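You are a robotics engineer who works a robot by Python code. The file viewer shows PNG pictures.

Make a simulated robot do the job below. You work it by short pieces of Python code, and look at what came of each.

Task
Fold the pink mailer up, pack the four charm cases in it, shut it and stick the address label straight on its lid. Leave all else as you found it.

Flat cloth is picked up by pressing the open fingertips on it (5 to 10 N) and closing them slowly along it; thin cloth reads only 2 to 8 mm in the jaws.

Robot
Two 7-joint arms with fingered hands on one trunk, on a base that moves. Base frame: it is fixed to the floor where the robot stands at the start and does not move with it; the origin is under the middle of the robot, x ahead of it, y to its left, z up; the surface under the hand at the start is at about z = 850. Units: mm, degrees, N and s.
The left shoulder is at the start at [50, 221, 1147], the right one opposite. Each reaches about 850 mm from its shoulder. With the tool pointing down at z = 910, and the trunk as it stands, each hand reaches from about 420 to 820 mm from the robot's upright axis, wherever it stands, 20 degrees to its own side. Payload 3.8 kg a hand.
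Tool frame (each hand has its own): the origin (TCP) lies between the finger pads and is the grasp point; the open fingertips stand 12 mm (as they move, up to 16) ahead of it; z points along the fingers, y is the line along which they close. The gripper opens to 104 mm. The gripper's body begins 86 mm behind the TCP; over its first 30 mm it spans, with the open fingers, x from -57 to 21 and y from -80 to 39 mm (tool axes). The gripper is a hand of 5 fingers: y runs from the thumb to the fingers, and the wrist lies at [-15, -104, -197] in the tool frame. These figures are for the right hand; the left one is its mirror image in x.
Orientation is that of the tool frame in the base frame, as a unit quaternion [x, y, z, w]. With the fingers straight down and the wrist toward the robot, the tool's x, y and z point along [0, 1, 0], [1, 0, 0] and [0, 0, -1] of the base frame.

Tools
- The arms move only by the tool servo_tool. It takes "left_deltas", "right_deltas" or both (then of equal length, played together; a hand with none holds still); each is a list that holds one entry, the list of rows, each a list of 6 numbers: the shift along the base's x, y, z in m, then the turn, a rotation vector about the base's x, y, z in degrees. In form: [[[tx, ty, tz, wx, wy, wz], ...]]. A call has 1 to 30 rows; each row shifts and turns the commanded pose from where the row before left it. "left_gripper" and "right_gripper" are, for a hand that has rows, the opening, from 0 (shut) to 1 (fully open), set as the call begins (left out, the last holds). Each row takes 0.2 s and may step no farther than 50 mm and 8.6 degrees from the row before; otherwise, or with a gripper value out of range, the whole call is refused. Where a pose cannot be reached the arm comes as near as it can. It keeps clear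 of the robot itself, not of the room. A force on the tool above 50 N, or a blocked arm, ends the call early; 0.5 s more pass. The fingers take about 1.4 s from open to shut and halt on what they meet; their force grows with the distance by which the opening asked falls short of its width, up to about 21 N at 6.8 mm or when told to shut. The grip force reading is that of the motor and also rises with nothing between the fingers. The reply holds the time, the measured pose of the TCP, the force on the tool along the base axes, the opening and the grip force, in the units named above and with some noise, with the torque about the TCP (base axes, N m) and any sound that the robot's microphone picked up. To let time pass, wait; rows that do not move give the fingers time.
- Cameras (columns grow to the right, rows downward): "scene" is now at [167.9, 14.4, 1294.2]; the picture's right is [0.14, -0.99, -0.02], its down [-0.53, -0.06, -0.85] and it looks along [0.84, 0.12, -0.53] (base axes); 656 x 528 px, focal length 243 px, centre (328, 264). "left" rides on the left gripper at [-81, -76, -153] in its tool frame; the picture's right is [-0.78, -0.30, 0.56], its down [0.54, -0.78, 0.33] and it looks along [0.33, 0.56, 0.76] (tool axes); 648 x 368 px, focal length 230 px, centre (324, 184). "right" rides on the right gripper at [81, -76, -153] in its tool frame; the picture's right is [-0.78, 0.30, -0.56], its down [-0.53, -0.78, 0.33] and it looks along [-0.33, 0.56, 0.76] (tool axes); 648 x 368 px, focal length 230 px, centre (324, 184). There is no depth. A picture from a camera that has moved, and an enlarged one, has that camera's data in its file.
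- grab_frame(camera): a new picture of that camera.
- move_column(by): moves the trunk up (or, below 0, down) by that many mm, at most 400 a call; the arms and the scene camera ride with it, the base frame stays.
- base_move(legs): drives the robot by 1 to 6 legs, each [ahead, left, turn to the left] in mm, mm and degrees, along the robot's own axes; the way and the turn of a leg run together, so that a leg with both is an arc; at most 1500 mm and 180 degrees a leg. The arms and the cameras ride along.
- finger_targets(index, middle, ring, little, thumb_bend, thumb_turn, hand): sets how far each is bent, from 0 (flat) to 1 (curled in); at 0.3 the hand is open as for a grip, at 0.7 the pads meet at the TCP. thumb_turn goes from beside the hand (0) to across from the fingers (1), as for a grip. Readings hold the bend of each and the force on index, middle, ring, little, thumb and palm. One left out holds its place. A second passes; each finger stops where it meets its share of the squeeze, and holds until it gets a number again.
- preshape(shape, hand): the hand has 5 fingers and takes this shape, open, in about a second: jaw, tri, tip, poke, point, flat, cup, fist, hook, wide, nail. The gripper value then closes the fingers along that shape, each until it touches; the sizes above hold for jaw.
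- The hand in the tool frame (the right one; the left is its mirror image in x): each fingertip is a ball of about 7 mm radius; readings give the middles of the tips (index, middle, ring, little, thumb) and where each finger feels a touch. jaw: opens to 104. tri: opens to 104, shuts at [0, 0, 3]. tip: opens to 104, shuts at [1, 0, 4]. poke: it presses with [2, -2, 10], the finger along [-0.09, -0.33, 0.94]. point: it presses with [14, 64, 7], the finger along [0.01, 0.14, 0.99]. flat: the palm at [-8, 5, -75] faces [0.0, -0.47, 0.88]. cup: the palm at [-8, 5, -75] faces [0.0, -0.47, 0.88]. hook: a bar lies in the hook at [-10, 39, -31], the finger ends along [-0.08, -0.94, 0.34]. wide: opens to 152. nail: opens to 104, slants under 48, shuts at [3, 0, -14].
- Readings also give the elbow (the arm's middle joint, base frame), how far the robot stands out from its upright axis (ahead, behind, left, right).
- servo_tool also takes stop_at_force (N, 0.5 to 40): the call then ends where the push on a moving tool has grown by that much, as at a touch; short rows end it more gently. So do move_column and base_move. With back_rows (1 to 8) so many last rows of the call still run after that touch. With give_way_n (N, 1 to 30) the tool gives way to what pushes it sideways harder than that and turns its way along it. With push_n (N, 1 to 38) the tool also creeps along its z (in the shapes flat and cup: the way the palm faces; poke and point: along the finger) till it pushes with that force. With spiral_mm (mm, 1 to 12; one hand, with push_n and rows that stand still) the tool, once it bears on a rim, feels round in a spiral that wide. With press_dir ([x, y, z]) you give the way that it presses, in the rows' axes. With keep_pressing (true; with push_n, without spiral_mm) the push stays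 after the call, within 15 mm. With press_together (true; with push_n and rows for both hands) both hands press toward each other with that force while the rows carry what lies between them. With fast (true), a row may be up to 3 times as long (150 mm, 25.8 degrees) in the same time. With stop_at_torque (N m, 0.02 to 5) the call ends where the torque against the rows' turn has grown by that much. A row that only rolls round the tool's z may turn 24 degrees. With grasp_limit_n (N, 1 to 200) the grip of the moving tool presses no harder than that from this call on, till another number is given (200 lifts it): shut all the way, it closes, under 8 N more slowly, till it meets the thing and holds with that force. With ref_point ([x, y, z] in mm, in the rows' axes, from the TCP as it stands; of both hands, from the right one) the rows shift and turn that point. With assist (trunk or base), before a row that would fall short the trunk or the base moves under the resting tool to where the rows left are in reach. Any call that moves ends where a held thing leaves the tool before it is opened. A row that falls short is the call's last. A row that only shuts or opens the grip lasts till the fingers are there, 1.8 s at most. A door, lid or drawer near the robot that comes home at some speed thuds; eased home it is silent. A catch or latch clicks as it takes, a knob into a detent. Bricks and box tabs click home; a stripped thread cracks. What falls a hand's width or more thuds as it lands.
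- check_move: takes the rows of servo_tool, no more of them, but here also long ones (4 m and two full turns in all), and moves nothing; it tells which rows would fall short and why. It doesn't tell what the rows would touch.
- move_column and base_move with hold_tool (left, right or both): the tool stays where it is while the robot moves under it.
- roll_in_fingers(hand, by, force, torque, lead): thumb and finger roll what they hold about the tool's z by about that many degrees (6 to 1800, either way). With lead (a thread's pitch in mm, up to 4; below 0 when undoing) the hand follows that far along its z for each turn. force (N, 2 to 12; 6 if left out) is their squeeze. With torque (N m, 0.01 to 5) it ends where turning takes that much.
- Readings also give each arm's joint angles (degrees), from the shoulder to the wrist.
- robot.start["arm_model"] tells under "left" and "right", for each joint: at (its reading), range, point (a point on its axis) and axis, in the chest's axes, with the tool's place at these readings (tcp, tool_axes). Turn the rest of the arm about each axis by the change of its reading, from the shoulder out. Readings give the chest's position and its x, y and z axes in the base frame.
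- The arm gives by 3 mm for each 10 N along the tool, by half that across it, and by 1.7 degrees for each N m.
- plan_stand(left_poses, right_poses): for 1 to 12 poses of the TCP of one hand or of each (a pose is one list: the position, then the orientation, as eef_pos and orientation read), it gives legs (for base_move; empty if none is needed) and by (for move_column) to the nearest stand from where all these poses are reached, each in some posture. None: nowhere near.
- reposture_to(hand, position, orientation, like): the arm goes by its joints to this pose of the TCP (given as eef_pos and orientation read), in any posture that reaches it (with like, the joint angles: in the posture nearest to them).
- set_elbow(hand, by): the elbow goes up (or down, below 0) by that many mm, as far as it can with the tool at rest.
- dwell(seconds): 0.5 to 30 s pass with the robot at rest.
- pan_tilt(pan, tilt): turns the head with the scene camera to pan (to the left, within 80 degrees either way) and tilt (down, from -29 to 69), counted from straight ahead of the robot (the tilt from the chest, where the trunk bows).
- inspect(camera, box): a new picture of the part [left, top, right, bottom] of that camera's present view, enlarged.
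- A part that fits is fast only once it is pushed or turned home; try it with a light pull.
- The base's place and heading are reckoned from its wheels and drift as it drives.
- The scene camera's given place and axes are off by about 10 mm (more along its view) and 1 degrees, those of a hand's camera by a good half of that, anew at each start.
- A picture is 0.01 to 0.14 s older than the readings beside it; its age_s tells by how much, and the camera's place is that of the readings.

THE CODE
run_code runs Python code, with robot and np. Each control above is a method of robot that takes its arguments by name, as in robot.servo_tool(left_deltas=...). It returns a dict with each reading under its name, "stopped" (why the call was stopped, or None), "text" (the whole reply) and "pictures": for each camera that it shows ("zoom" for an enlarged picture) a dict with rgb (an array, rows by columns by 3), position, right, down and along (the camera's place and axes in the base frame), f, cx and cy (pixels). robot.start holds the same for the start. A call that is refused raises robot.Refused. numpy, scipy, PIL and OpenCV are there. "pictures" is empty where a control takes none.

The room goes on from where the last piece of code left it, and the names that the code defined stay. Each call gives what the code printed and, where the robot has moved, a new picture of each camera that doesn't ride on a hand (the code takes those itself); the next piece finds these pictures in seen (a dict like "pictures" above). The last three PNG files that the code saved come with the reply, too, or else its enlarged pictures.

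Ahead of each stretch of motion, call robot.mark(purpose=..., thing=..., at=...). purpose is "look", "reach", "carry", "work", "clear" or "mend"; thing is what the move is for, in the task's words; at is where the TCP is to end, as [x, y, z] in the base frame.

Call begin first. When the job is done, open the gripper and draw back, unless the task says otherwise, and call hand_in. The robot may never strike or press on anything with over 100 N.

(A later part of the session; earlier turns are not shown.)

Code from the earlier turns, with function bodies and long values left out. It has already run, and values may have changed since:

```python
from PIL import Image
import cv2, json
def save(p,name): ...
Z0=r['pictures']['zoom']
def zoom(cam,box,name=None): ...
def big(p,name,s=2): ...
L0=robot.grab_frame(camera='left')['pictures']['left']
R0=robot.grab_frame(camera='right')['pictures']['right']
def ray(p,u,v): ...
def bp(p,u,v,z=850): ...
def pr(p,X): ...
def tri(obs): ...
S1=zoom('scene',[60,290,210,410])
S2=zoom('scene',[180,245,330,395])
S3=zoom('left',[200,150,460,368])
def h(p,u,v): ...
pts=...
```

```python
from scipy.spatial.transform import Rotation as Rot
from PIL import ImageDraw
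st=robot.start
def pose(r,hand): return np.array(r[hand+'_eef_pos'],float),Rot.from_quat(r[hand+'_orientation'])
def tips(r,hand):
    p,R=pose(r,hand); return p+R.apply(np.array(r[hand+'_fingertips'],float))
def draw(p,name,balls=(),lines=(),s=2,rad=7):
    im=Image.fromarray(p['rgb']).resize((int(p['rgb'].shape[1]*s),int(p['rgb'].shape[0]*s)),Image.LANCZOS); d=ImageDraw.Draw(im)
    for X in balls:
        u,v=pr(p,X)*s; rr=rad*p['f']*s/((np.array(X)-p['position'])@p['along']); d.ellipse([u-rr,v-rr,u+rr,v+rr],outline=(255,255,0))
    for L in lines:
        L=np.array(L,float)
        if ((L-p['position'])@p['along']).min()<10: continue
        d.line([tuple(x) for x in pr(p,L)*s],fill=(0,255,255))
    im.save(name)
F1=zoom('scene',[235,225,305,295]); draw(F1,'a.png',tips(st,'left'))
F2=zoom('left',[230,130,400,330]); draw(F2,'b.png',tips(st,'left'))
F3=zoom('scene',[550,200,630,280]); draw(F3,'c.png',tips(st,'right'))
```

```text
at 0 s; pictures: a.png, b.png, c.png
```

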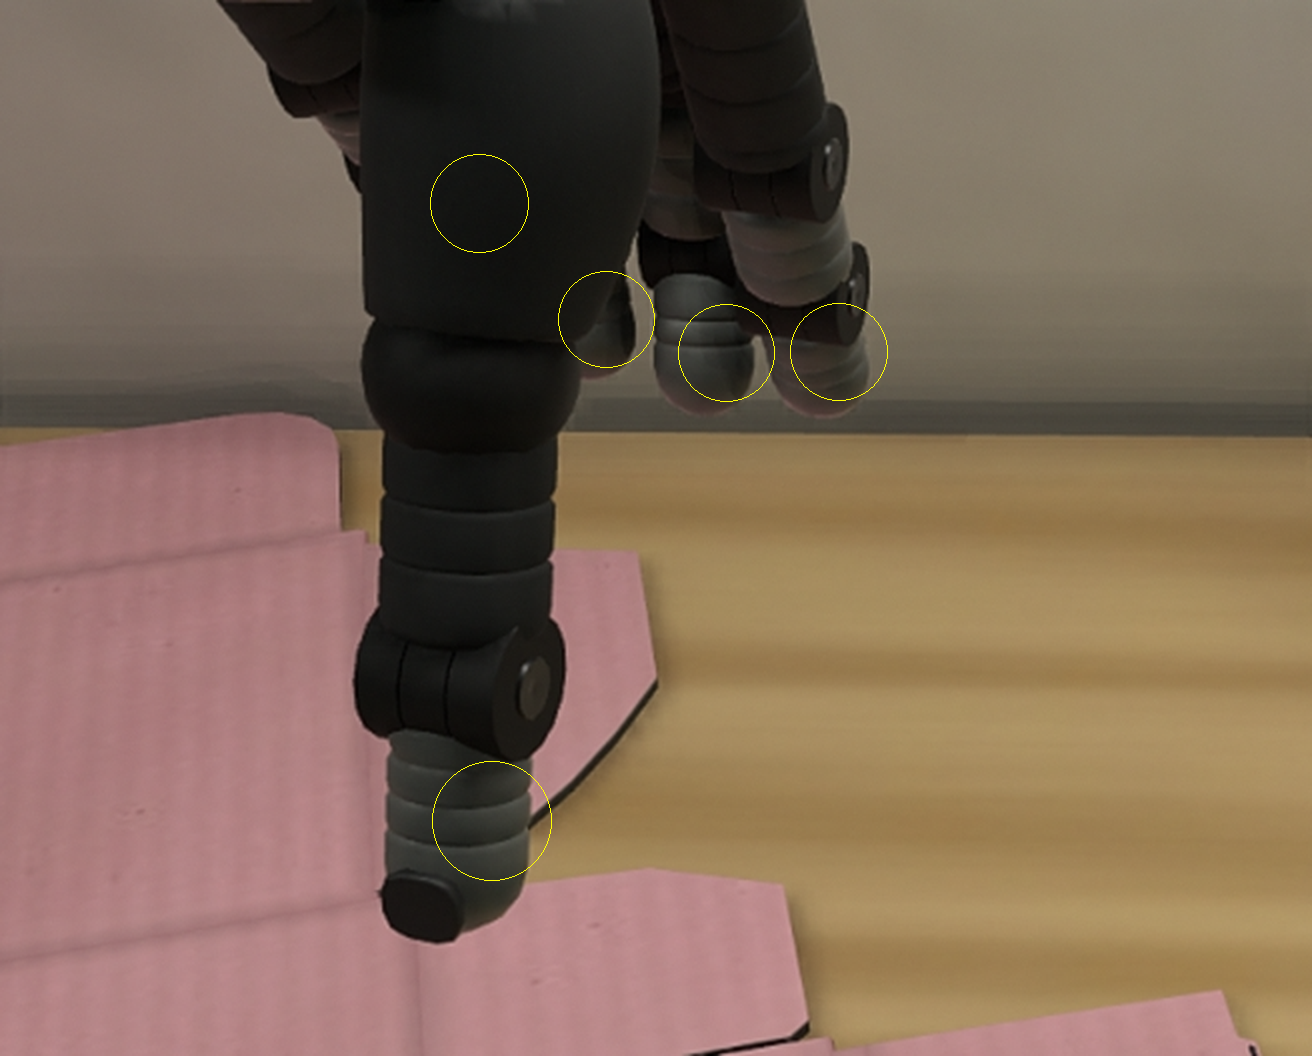

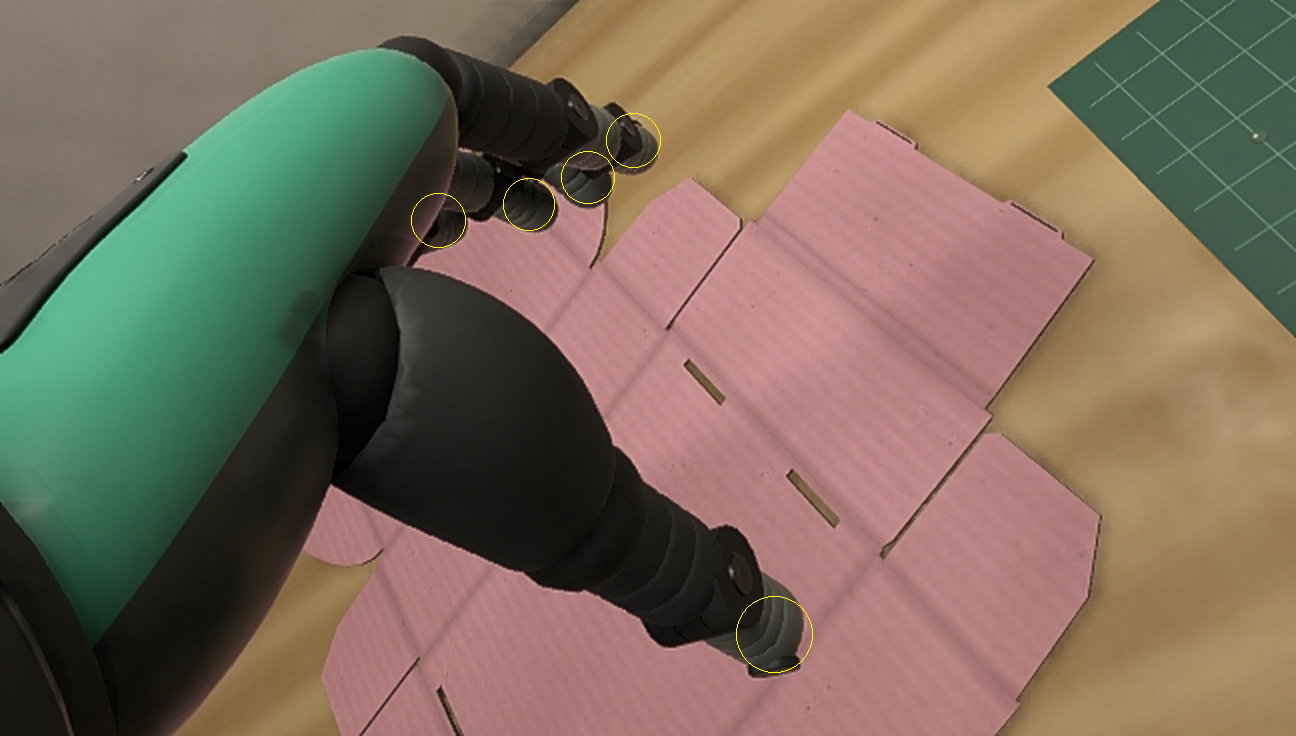

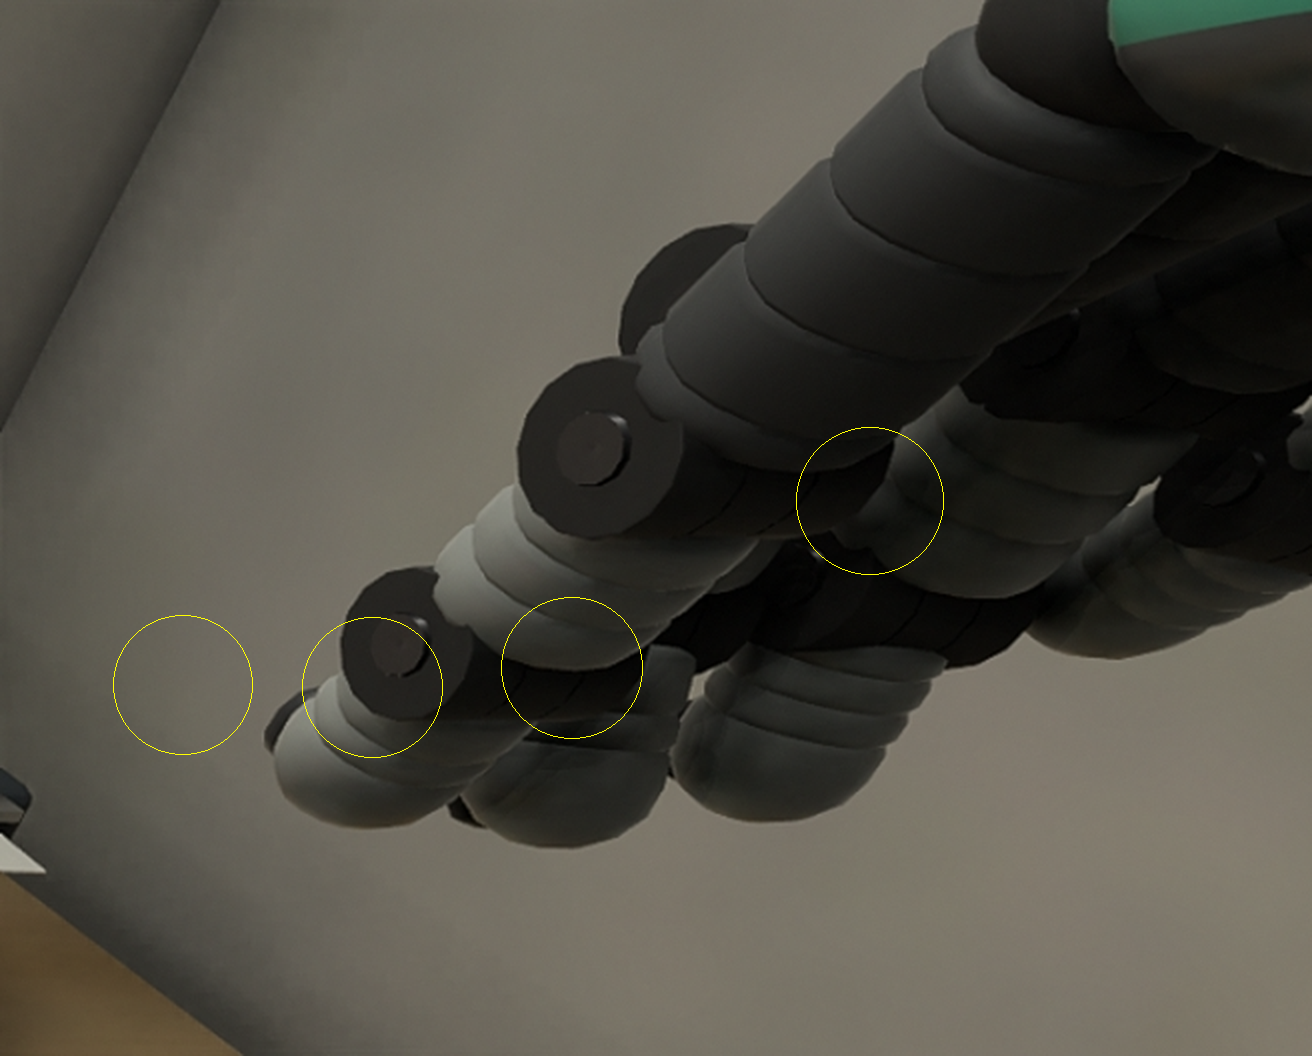

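```python
S4=zoom('scene',[320,270,530,425]); big(S4,'a.png')
L2=zoom('left',[390,90,648,350]); big(L2,'b.png')
R2=zoom('right',[0,0,400,330]); big(R2,'c.png')
```

```text
at 0 s; pictures: a.png, b.png, c.png
```

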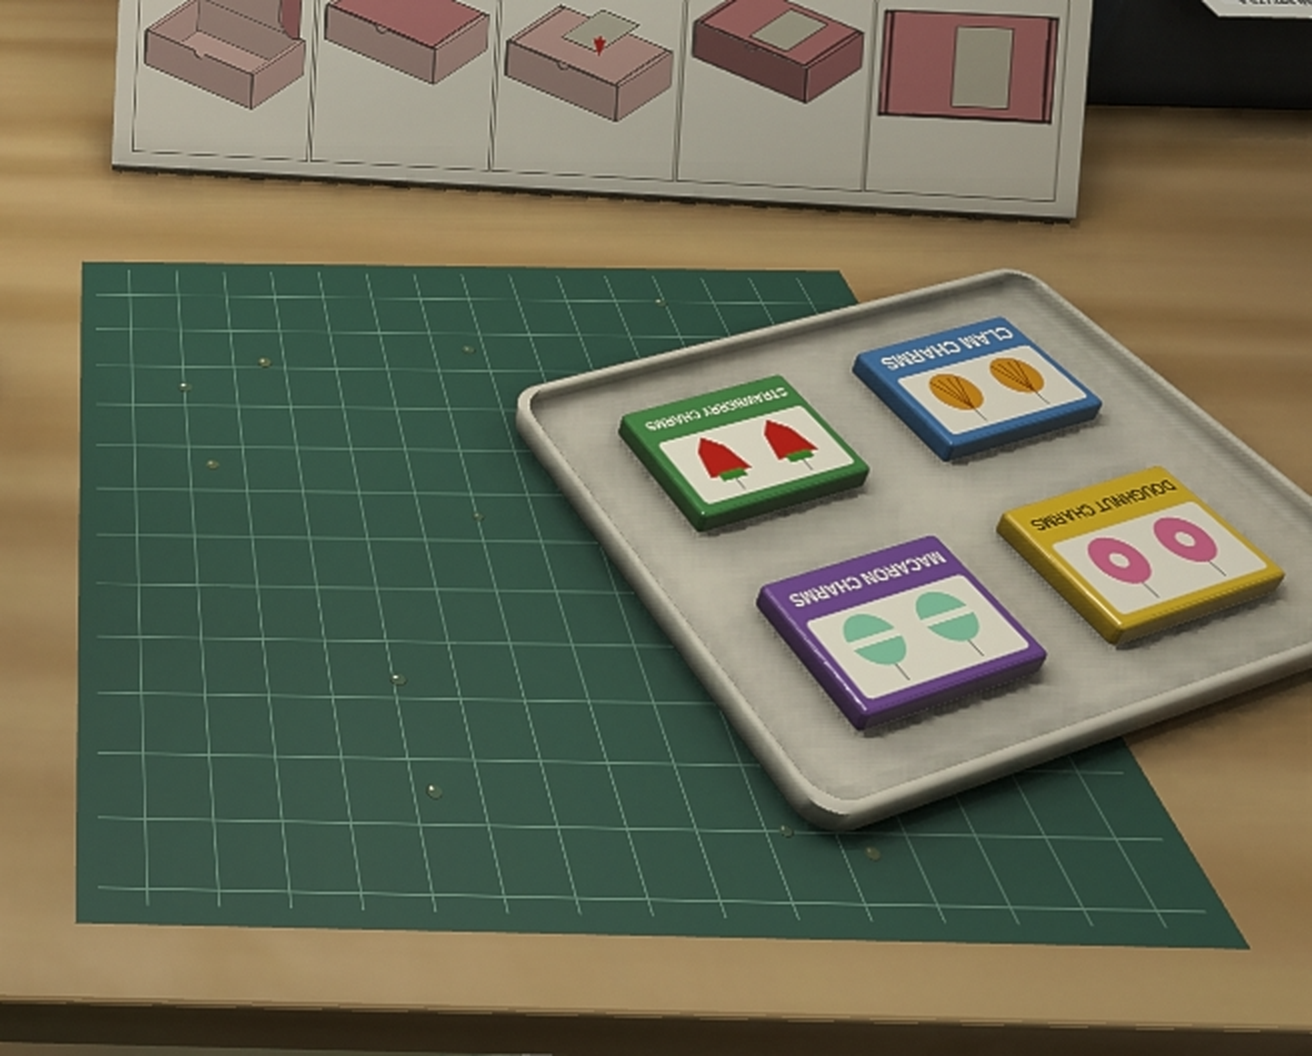

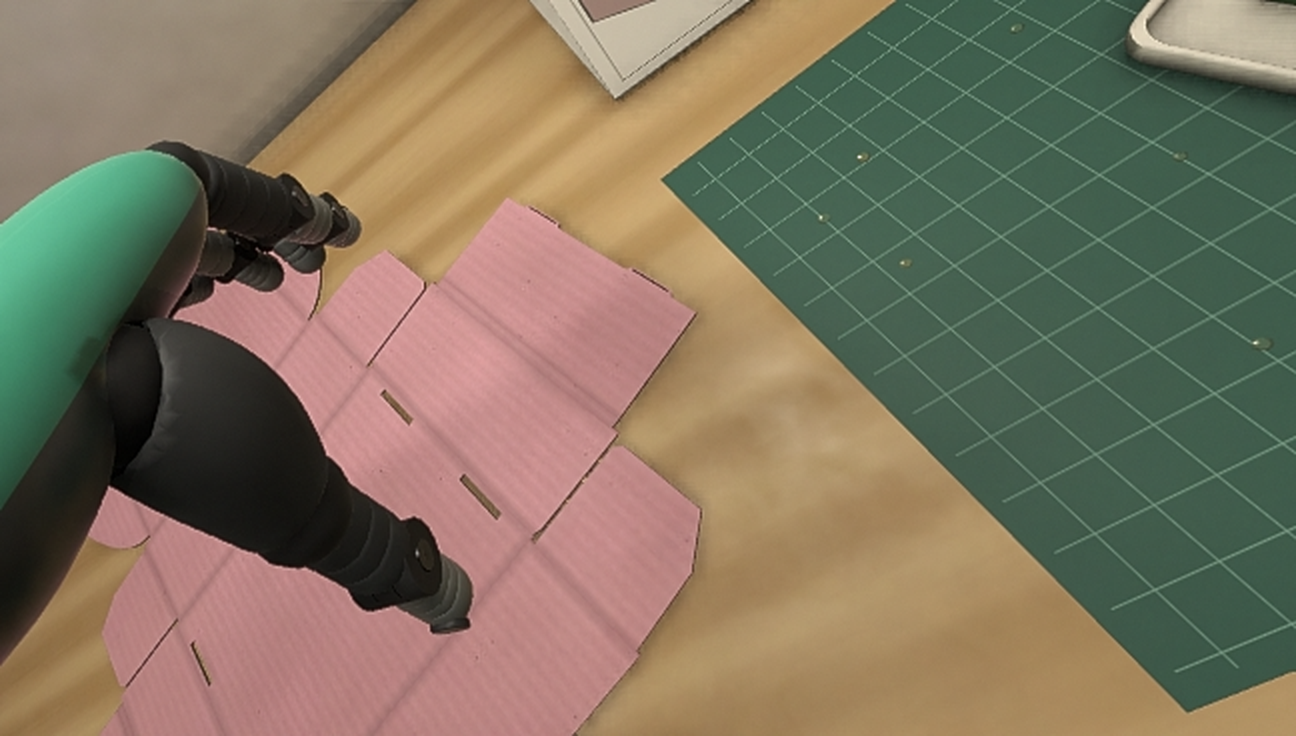

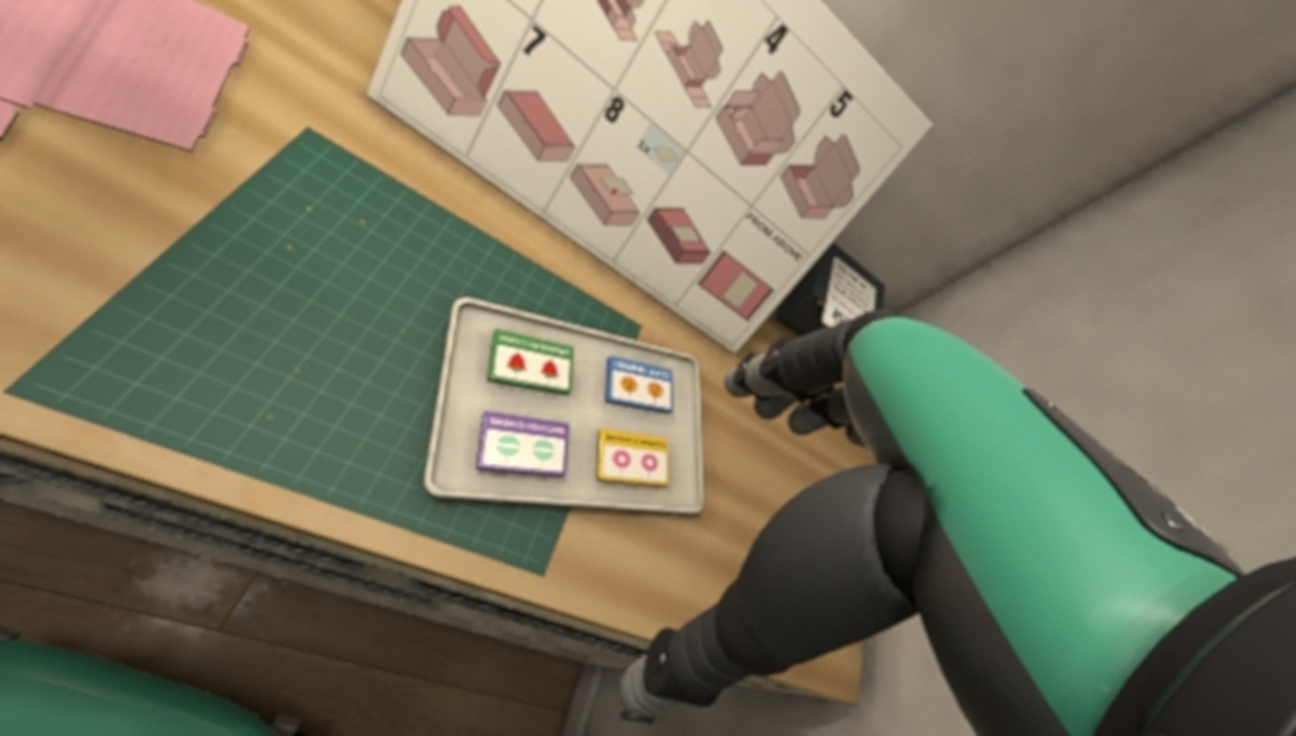

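```python
from scipy.optimize import least_squares
CAL={'scene':np.zeros(6),'left':np.zeros(6),'right':np.zeros(6)}
for p in (S1,S2,S4,F1,F3,Z0,st['pictures']['scene']): p['cam']='scene'
for p in (S3,F2,L2,L0): p['cam']='left'
for p in (R2,R0): p['cam']='right'
def cor(p,c=None):
    c=CAL[p['cam']] if c is None else c
    M=np.stack([p['right'],p['down'],p['along']],1).astype(float)
    U,_,Vt=np.linalg.svd(M);M=U@Vt
    q=dict(p); q['position']=p['position']+M@c[:3]
    M2=M@Rot.from_rotvec(np.radians(c[3:])).as_matrix()
    q['right'],q['down'],q['along']=M2.T
    return q
OBS={k:list(v) for k,v in pts.items()}
OBS['mat']+= [h(S4,82,262),h(L2,662,179),h(R2,308,127)]
OBS['matFL']=[h(S4,76,922),h(L2,1188,712),h(R2,6,391)]
OBS['matFR']=[h(S4,1250,949),h(R2,545,575)]
OBS['matBR']=[h(S4,839,270),h(R2,641,326)]
OBS['d1']=[h(S4,264,362),h(L2,863,157)]
OBS['d2']=[h(S4,185,387),h(L2,823,218),h(R2,309,209)]
OBS['d3']=[h(S4,212,464),h(L2,906,263),h(R2,289,247)]
OBS['d4']=[h(S4,398,680),h(L2,1261,344)]
OBS['d5']=[h(S4,469,349),h(L2,1017,28)]
OBS['d6']=[h(S4,478,516),h(L2,1181,156)]
OBS['sheetBL']=[h(S4,112,165),h(L2,616,97),h(R2,368,94)]
OBS['sheetBR']=[h(S4,1075,217),h(R2,736,351)]
OBS['sheetTR']=[(st['pictures']['scene'],500.5,185.8),h(R2,932,124)]
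OBS['innerR_f'].append(h(R2,192,150)); OBS['innerR_b'].append(h(R2,248,27))
ONPLANE={'mat':0.5,'matFL':0.5,'matFR':0.5,'matBR':0.5,'d1':1,'d2':1,'d3':1,'d4':1,'d5':1,'d6':1}
for k in ['slotRF_f','slotRF_b','slotRB_f','slotRB_b','slotLF_b','slotLB_b','slotLB_f','cRF','cRB','cLB']: ONPLANE[k]=1.7
tl=tips(st,'left');tr=tips(st,'right')
KNOWN=[(tl[0],h(F1,820,368),1),(tl[1],h(F1,704,365),1),(tl[4],h(F1,457,860),2),
 (tr[0],h(F3,368,752),1),(tr[1],h(F3,565,770),1),(tr[2],h(F3,778,745),1),
 (tl[0],h(F2,632,146),1),(tl[1],h(F2,587,181),1),(tl[2],h(F2,529,205),1),(tl[4],h(F2,772,638),2),
 (tr[0],h(R2,741,381),1),(tr[1],h(R2,772,401),1),(tr[2],h(R2,805,418),1),(tr[4],h(R2,641,692),2)]
def bundle(zprior=(850,5)):
    names=list(OBS); X0=np.array([tri([(cor(p),u,v) for p,u,v in OBS[k]])[0] for k in names])
    cams=['scene','left','right']
    def res(x):
        C={c:x[6*i:6*i+6] for i,c in enumerate(cams)}; zt=x[18]; X=x[19:].reshape(-1,3); r=[]; cache={}
        def cc(p):
            if id(p) not in cache: cache[id(p)]=cor(p,C[p['cam']])
            return cache[id(p)]
        for k,P in zip(names,X):
            for p,u,v in OBS[k]:
                r+=list((pr(cc(p),P)-[u,v])/(0.7 if p['cam']!='right' else 0.8))
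            if k in ONPLANE: r.append((P[2]-zt-ONPLANE[k])/0.4)
        for P,(p,u,v),s in KNOWN:
            q=cc(p); r+=list((pr(q,P)-[u,v])*((P-q['position'])@q['along'])/q['f']/s)
        D=dict(zip(names,X))
        a=D['mat']-D['matFL'];b=D['matFR']-D['matFL']
        r+=list((D['matBR']-D['mat']-b)[:2]/0.4); r.append(a@b/np.linalg.norm(a)/0.4)
        r+=list(C['scene']/[7,7,12,.8,.8,.8])+list(C['left']/[4,4,6,.5,.5,.5])+list(C['right']/[4,4,6,.5,.5,.5]); r.append((zt-zprior[0])/zprior[1])
        return np.array(r)
    s=least_squares(res,np.r_[CAL['scene'],CAL['left'],CAL['right'],850,X0.ravel()],loss='soft_l1')
    for i,c in enumerate(cams): CAL[c]=s.x[6*i:6*i+6]
    cov=np.linalg.inv(s.jac.T@s.jac); print('rms',np.sqrt(np.mean(s.fun**2)),'zt',s.x[18],np.sqrt(cov[18,18]))
    for i,c in enumerate(cams): print(c,np.round(CAL[c],2).tolist(),np.sqrt(np.diag(cov))[6*i:6*i+6])
    return dict(zip(names,s.x[19:].reshape(-1,3))),s.x[18]
PT,ZT=bundle()
for k,v in PT.items(): print(k,v)
```

```text
rms 0.43076499752229896 zt 850.0888224482334 2.489443059688103
scene [-6.31, -5.15, 18.94, -0.15, 0.6, -0.67] [2.4 1.4 0.7 0.2 0.3 0.1]
left [1.64, -1.16, -7.25, -0.03, -0.18, 0.02] [1.  1.2 1.4 0.3 0.2 0.2]
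right [2.79, -0.94, 0.38, -0.3, 0.25, -0.12] [1.3 1.2 1.9 0.2 0.3 0.1]
slotRF_f [545.9 243.4 851.8]
slotRF_b [573.4 255.2 851.8]
slotRB_f [618.3 275.  851.8]
slotRB_b [645.5 286.7 851.8]
slotLF_b [486.1 455.  851.9]
slotLB_b [557.7 486.4 851.8]
slotLB_f [529.8 474.6 851.8]
innerR_f [592.2 100.7 852.4]
innerR_b [714.8 154.6 854.8]
earRF_tip [509.6 147.7 852.4]
frontR [466.3 203.7 851.8]
cRF [527.7 230.3 851.8]
cRB [667.  291.2 851.8]
cLB [576.5 499.1 851.8]
earRB [734.8 245.6 855.9]
earLB [593.3 581.9 851.4]
mat [669.4  75.9 850.5]
matFL [402.5  46.7 850.5]
matFR [ 437.1 -269.9  850.6]
matBR [ 704.2 -240.6  850.7]
d1 [620.7  -1.6 851.1]
d2 [603.8  28.6 851. ]
d3 [567.2  16.6 851.1]
d4 [488.5 -45.3 850.9]
d5 [638.  -81.8 851.1]
d6 [556.2 -77.2 851.1]
sheetBL [731.2  69.1 855.4]
sheetBR [ 753.5 -353.1  851.5]
sheetTR [ 898.5 -344.4 1115.4]
at 0 s; pictures: none, as the robot has not moved
```

```python
def zoom(cam,box,name=None):
    p=robot.inspect(camera=cam,box=[int(round(b)) for b in box])['pictures']['zoom']; p['cam']=cam; p=cor(p)
    if name: big(p,name)
    return p
def grab(cam):
    p=robot.grab_frame(camera=cam)['pictures'][cam]; p['cam']=cam; return cor(p)
def ortho(ps,o,ang,ur,vr,z,name,s=2,grid=20):
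    # u: right (as seen from the front), v: away
    ev=np.array([np.cos(np.radians(ang)),np.sin(np.radians(ang)),0]); eu=np.array([ev[1],-ev[0],0])
    U,V=np.meshgrid(np.arange(ur[0],ur[1],1/s),np.arange(vr[1],vr[0],-1/s))
    X=np.array([o[0],o[1],z])+U[...,None]*eu+V[...,None]*ev
    out=np.zeros(U.shape+(3,),np.uint8)
    for p in ps:
        uv=(pr(p,X)-0.5).astype(np.float32); H,W=p['rgb'].shape[:2]
        m=(uv[...,0]>=0)&(uv[...,0]<W-1)&(uv[...,1]>=0)&(uv[...,1]<H-1)&(((X-p['position'])@p['along'])>0)
        out[m]=cv2.remap(p['rgb'],uv[...,0],uv[...,1],cv2.INTER_CUBIC)[m]
    im=Image.fromarray(out);d=ImageDraw.Draw(im,'RGBA')
    if grid:
        for u in range(int(np.ceil(ur[0]/grid))*grid,int(ur[1]),grid):
            d.line([((u-ur[0])*s,0),((u-ur[0])*s,im.size[1])],fill=(0,255,255,60)); d.text(((u-ur[0])*s+2,2),str(u),fill=(255,255,0))
        for v in range(int(np.ceil(vr[0]/grid))*grid,int(vr[1]),grid):
            d.line([(0,(vr[1]-v)*s),(im.size[0],(vr[1]-v)*s)],fill=(0,255,255,60)); d.text((2,(vr[1]-v)*s+2),str(v),fill=(255,255,0))
    im.save(name)
c0=(PT['slotRF_b']+PT['slotRB_f']+PT['slotLF_b']+PT['slotLB_f'])/4
dv=PT['slotRB_b']-PT['slotRF_f']; du=PT['slotLB_f']-PT['slotRB_f']+PT['slotLF_b']-PT['slotRF_b']
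print(c0,np.degrees(np.arctan2(dv[1],dv[0])),np.degrees(np.arctan2(du[1],du[0]))-90)
a0=23.7
S5=zoom('scene',[140,245,290,310]); S6=zoom('scene',[170,320,300,400])
ortho([cor(Z0),cor(S2),cor(S1),S5,S6],c0,a0,(-280,280),(-170,380),851.8,'a.png',s=2.4)
ortho([cor(st['pictures']['scene'])],(0,0),0,(-900,700),(250,1100),850,'b.png',s=0.9,grid=100)
```

```text
[551.9 365.  851.8] 23.474691309424763 23.755034343635728
at 0 s; pictures: a.png, b.png
```

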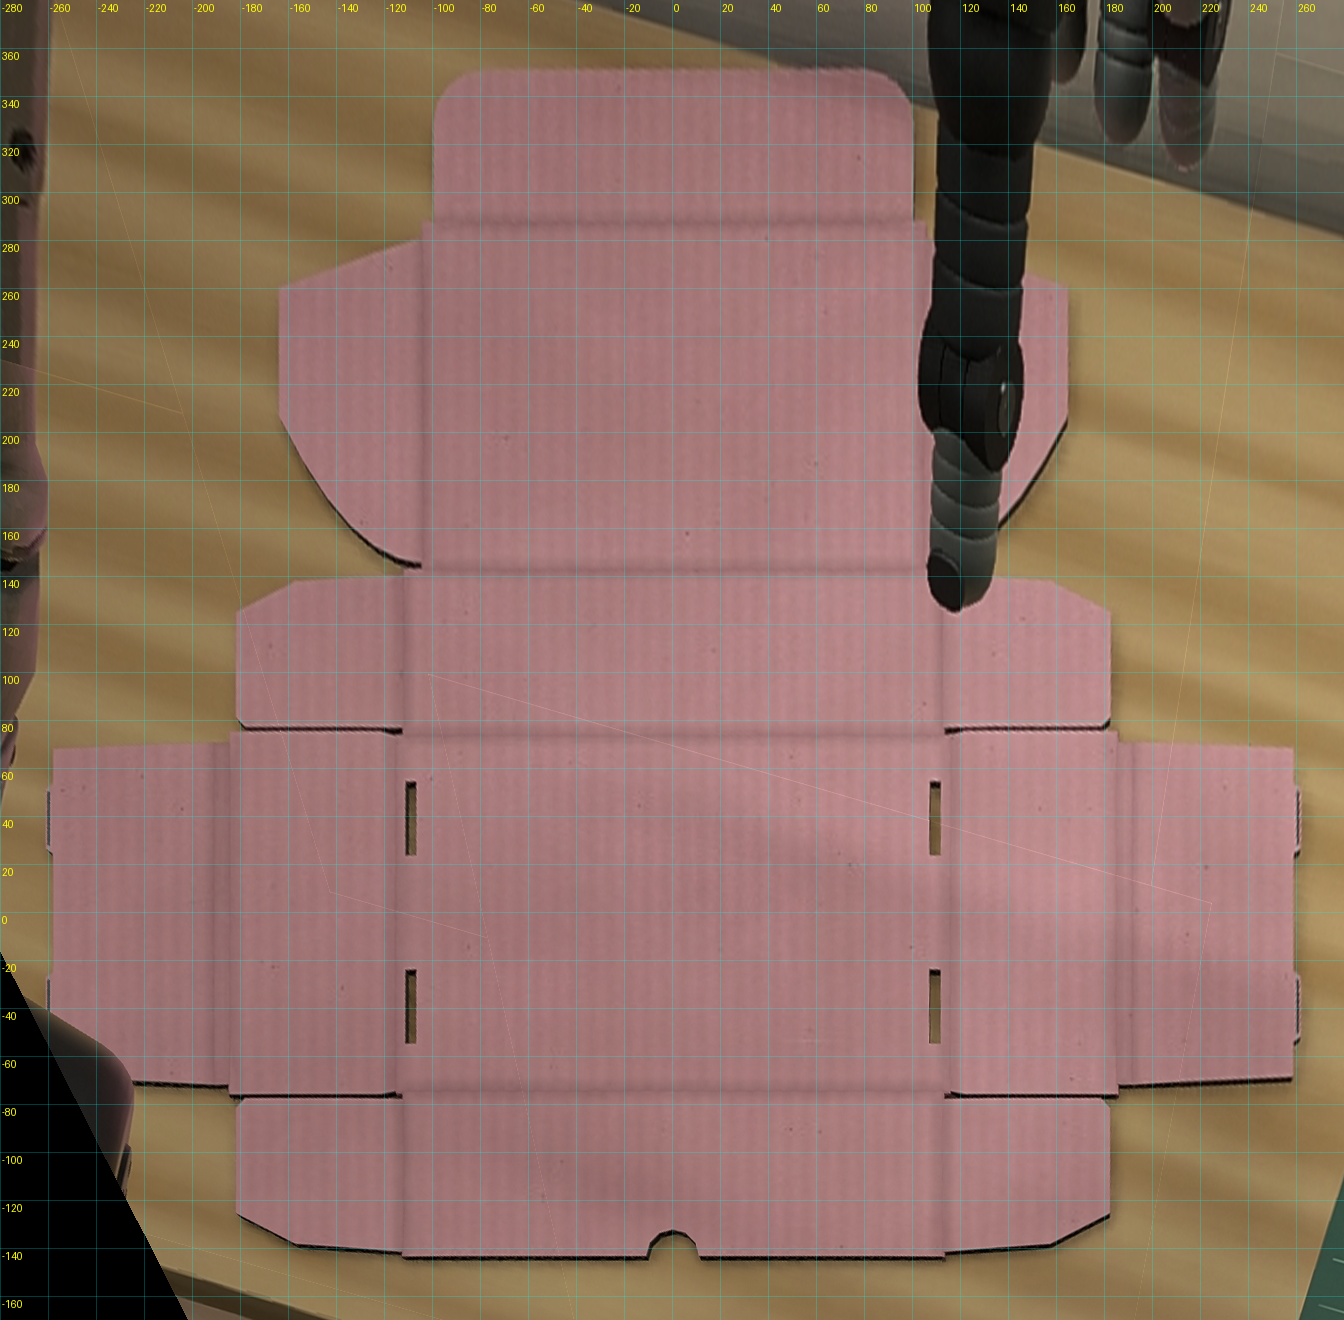

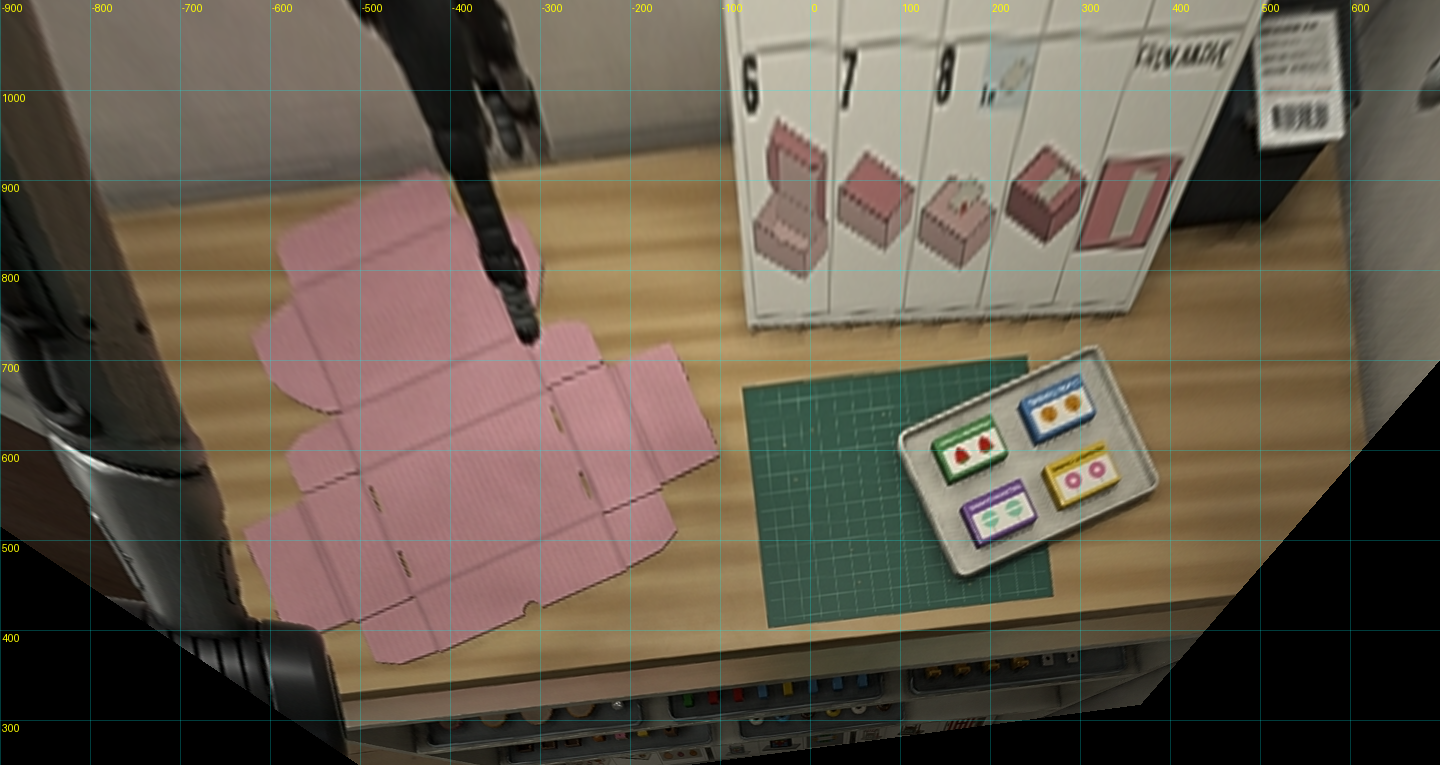

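```python
pL,RL=pose(st,'left'); pR,RR=pose(st,'right')
f1,f2=cor(F1),cor(F2)
for k,a,b in [('PIP',(832,160),(578,107)),('DIP',(853,297),(632,128)),('thIP',(533,686),(740,572)),('thnail',(421,906),(775,668))]:
    X,e=tri([h(f1,*a),h(f2,*b)]); print(k,RL.inv().apply(X-pL),np.round(e,1))
r0=cor(R0)
for z in (200,300,400): print(z,[bp(r0,u/2,v/2,z) for u,v in [(0,572),(120,600),(240,645),(270,700)]])
G1=zoom('scene',[150,115,320,295]); draw(G1,'a.png',tips(st,'left'))
G2=zoom('left',[310,265,380,325]); draw(G2,'b.png',tips(st,'left'))
G3=zoom('left',[235,135,330,205]); draw(G3,'c.png',tips(st,'left'))
```

```text
PIP [-16.8  42.4 -36.4] [0.2 0.2]
DIP [-15.2  50.3 -12. ] [0.3 0.3]
thIP [ -9.8 -53.8 -18.3] [0.4 0.4]
thnail [  1.2 -67.5   2.8] [0.3 0.3]
200 [array([219.8, 159.1, 200. ]), array([229.6,  23.2, 200. ]), array([ 220.6, -151.5,  200. ]), array([ 165.8, -236.9,  200. ])]
300 [array([232.3, 128.8, 300. ]), array([241.2,   5.4, 300. ]), array([ 233.1, -153.2,  300. ]), array([ 183.3, -230.8,  300. ])]
400 [array([244.8,  98.5, 400. ]), array([252.8, -12.4, 400. ]), array([ 245.5, -155. ,  400. ]), array([ 200.8, -224.7,  400. ])]
at 0 s; pictures: a.png, b.png, c.png
```

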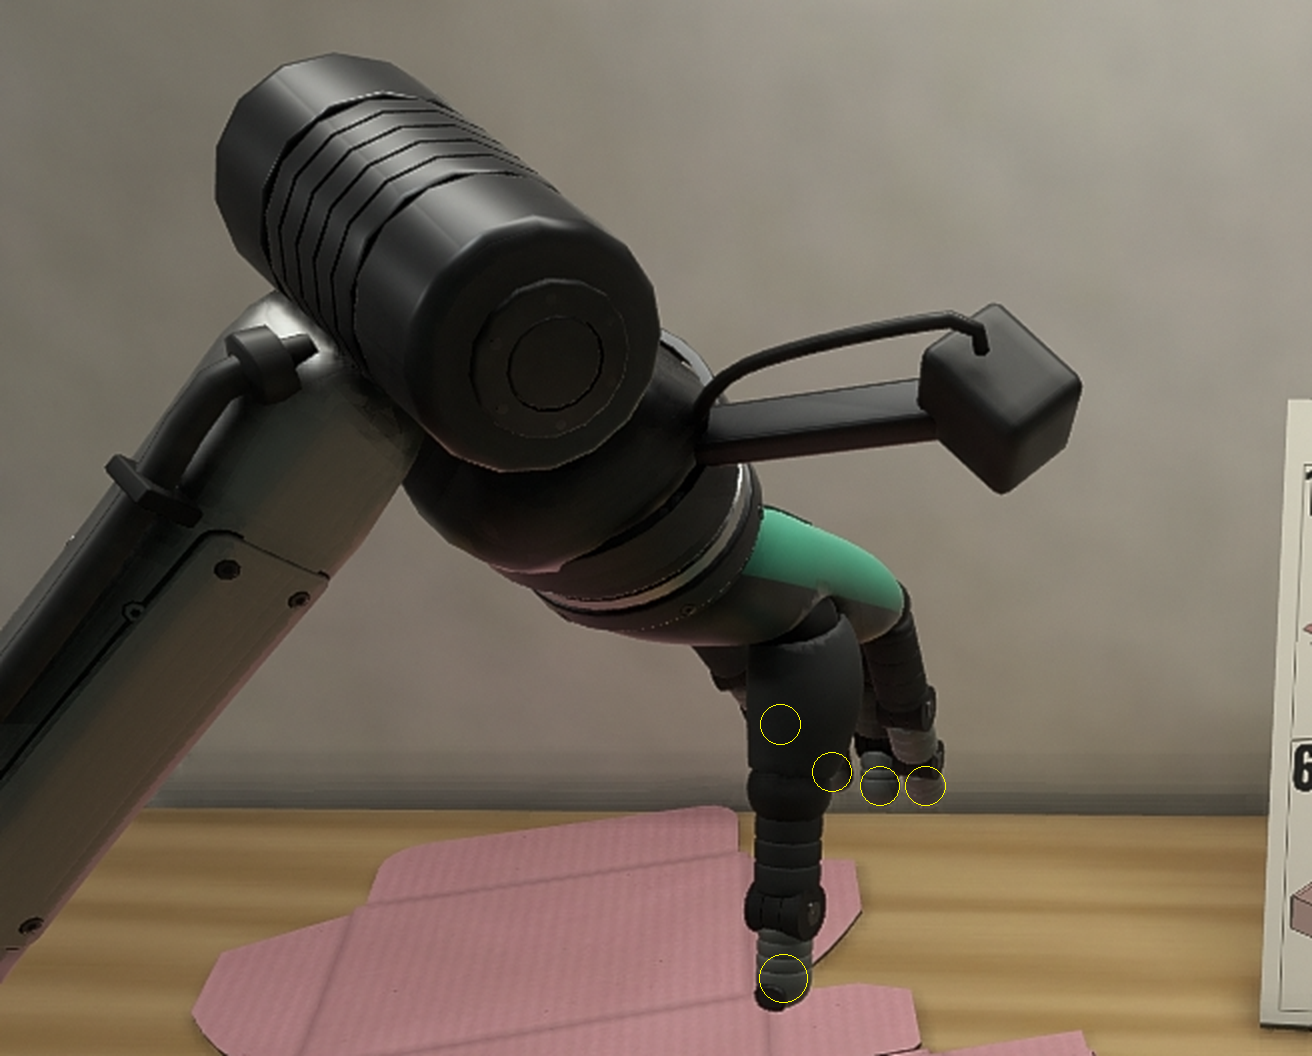

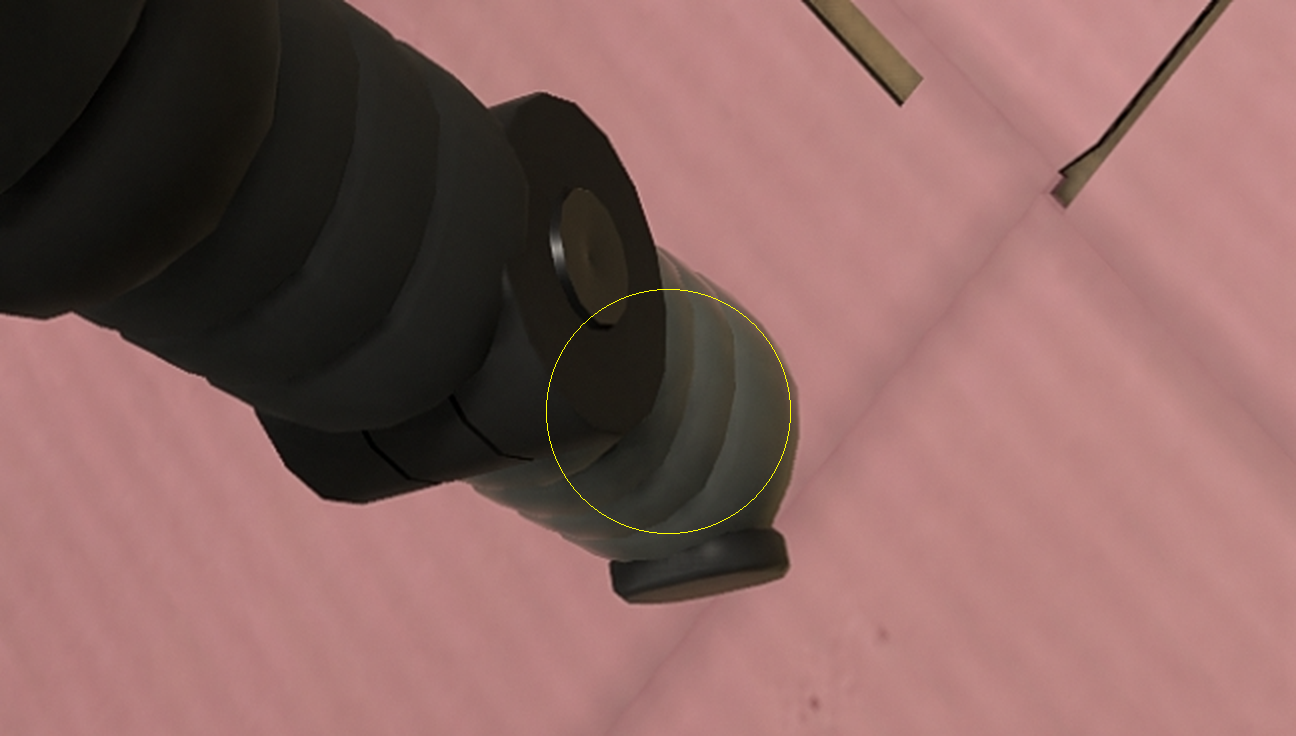

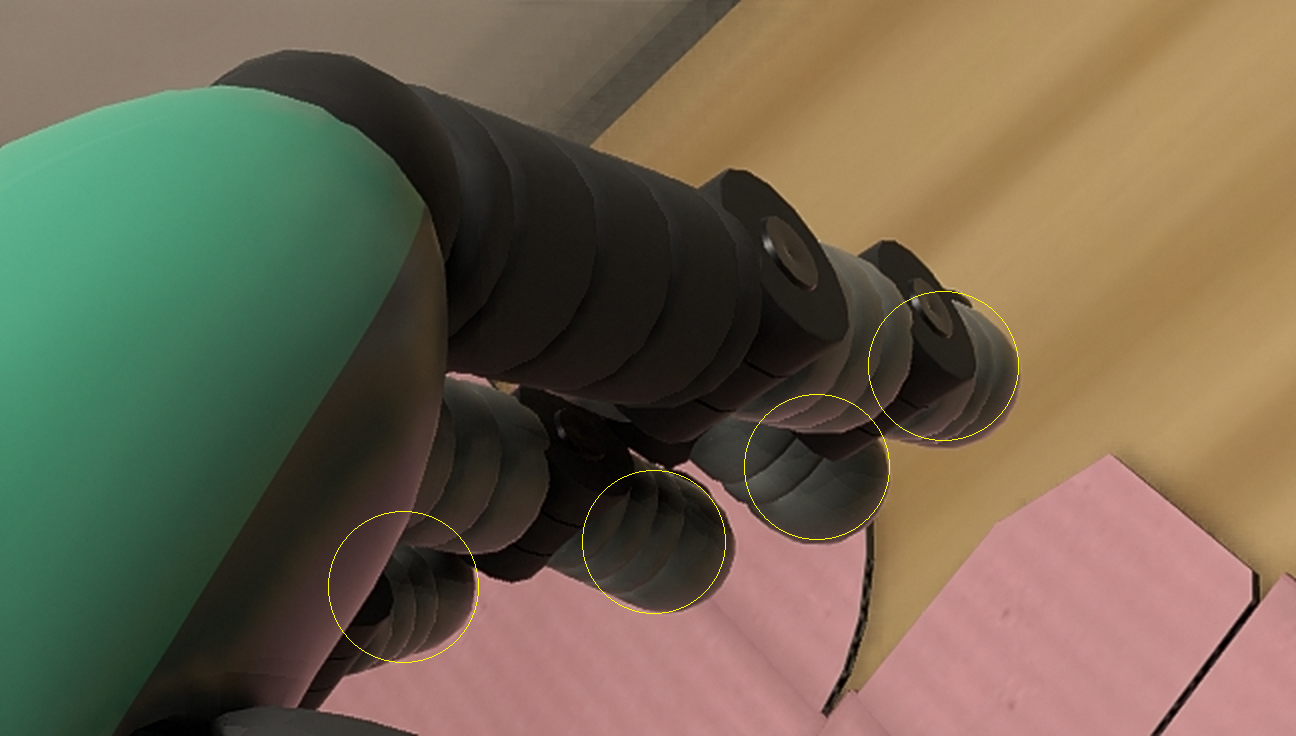

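```python
s3=cor(S3); sc=cor(st['pictures']['scene'])
print('left end',bp(s3,74,313,850),bp(s3,74,367,850))
T1=zoom('scene',[0,235,200,470],'a.png')
T2=zoom('left',[150,300,250,368],'b.png')
s4=cor(S4); print('front',bp(s4,0,497,850),bp(s4,655,514,850))
big(sc,'c.png')
```

```text
left end [598.9 753.3 850. ] [534.1 747.6 850. ]
front [381.9  64.7 850. ] [ 418.6 -275.5  850. ]
at 0 s; pictures: a.png, b.png, c.png
```

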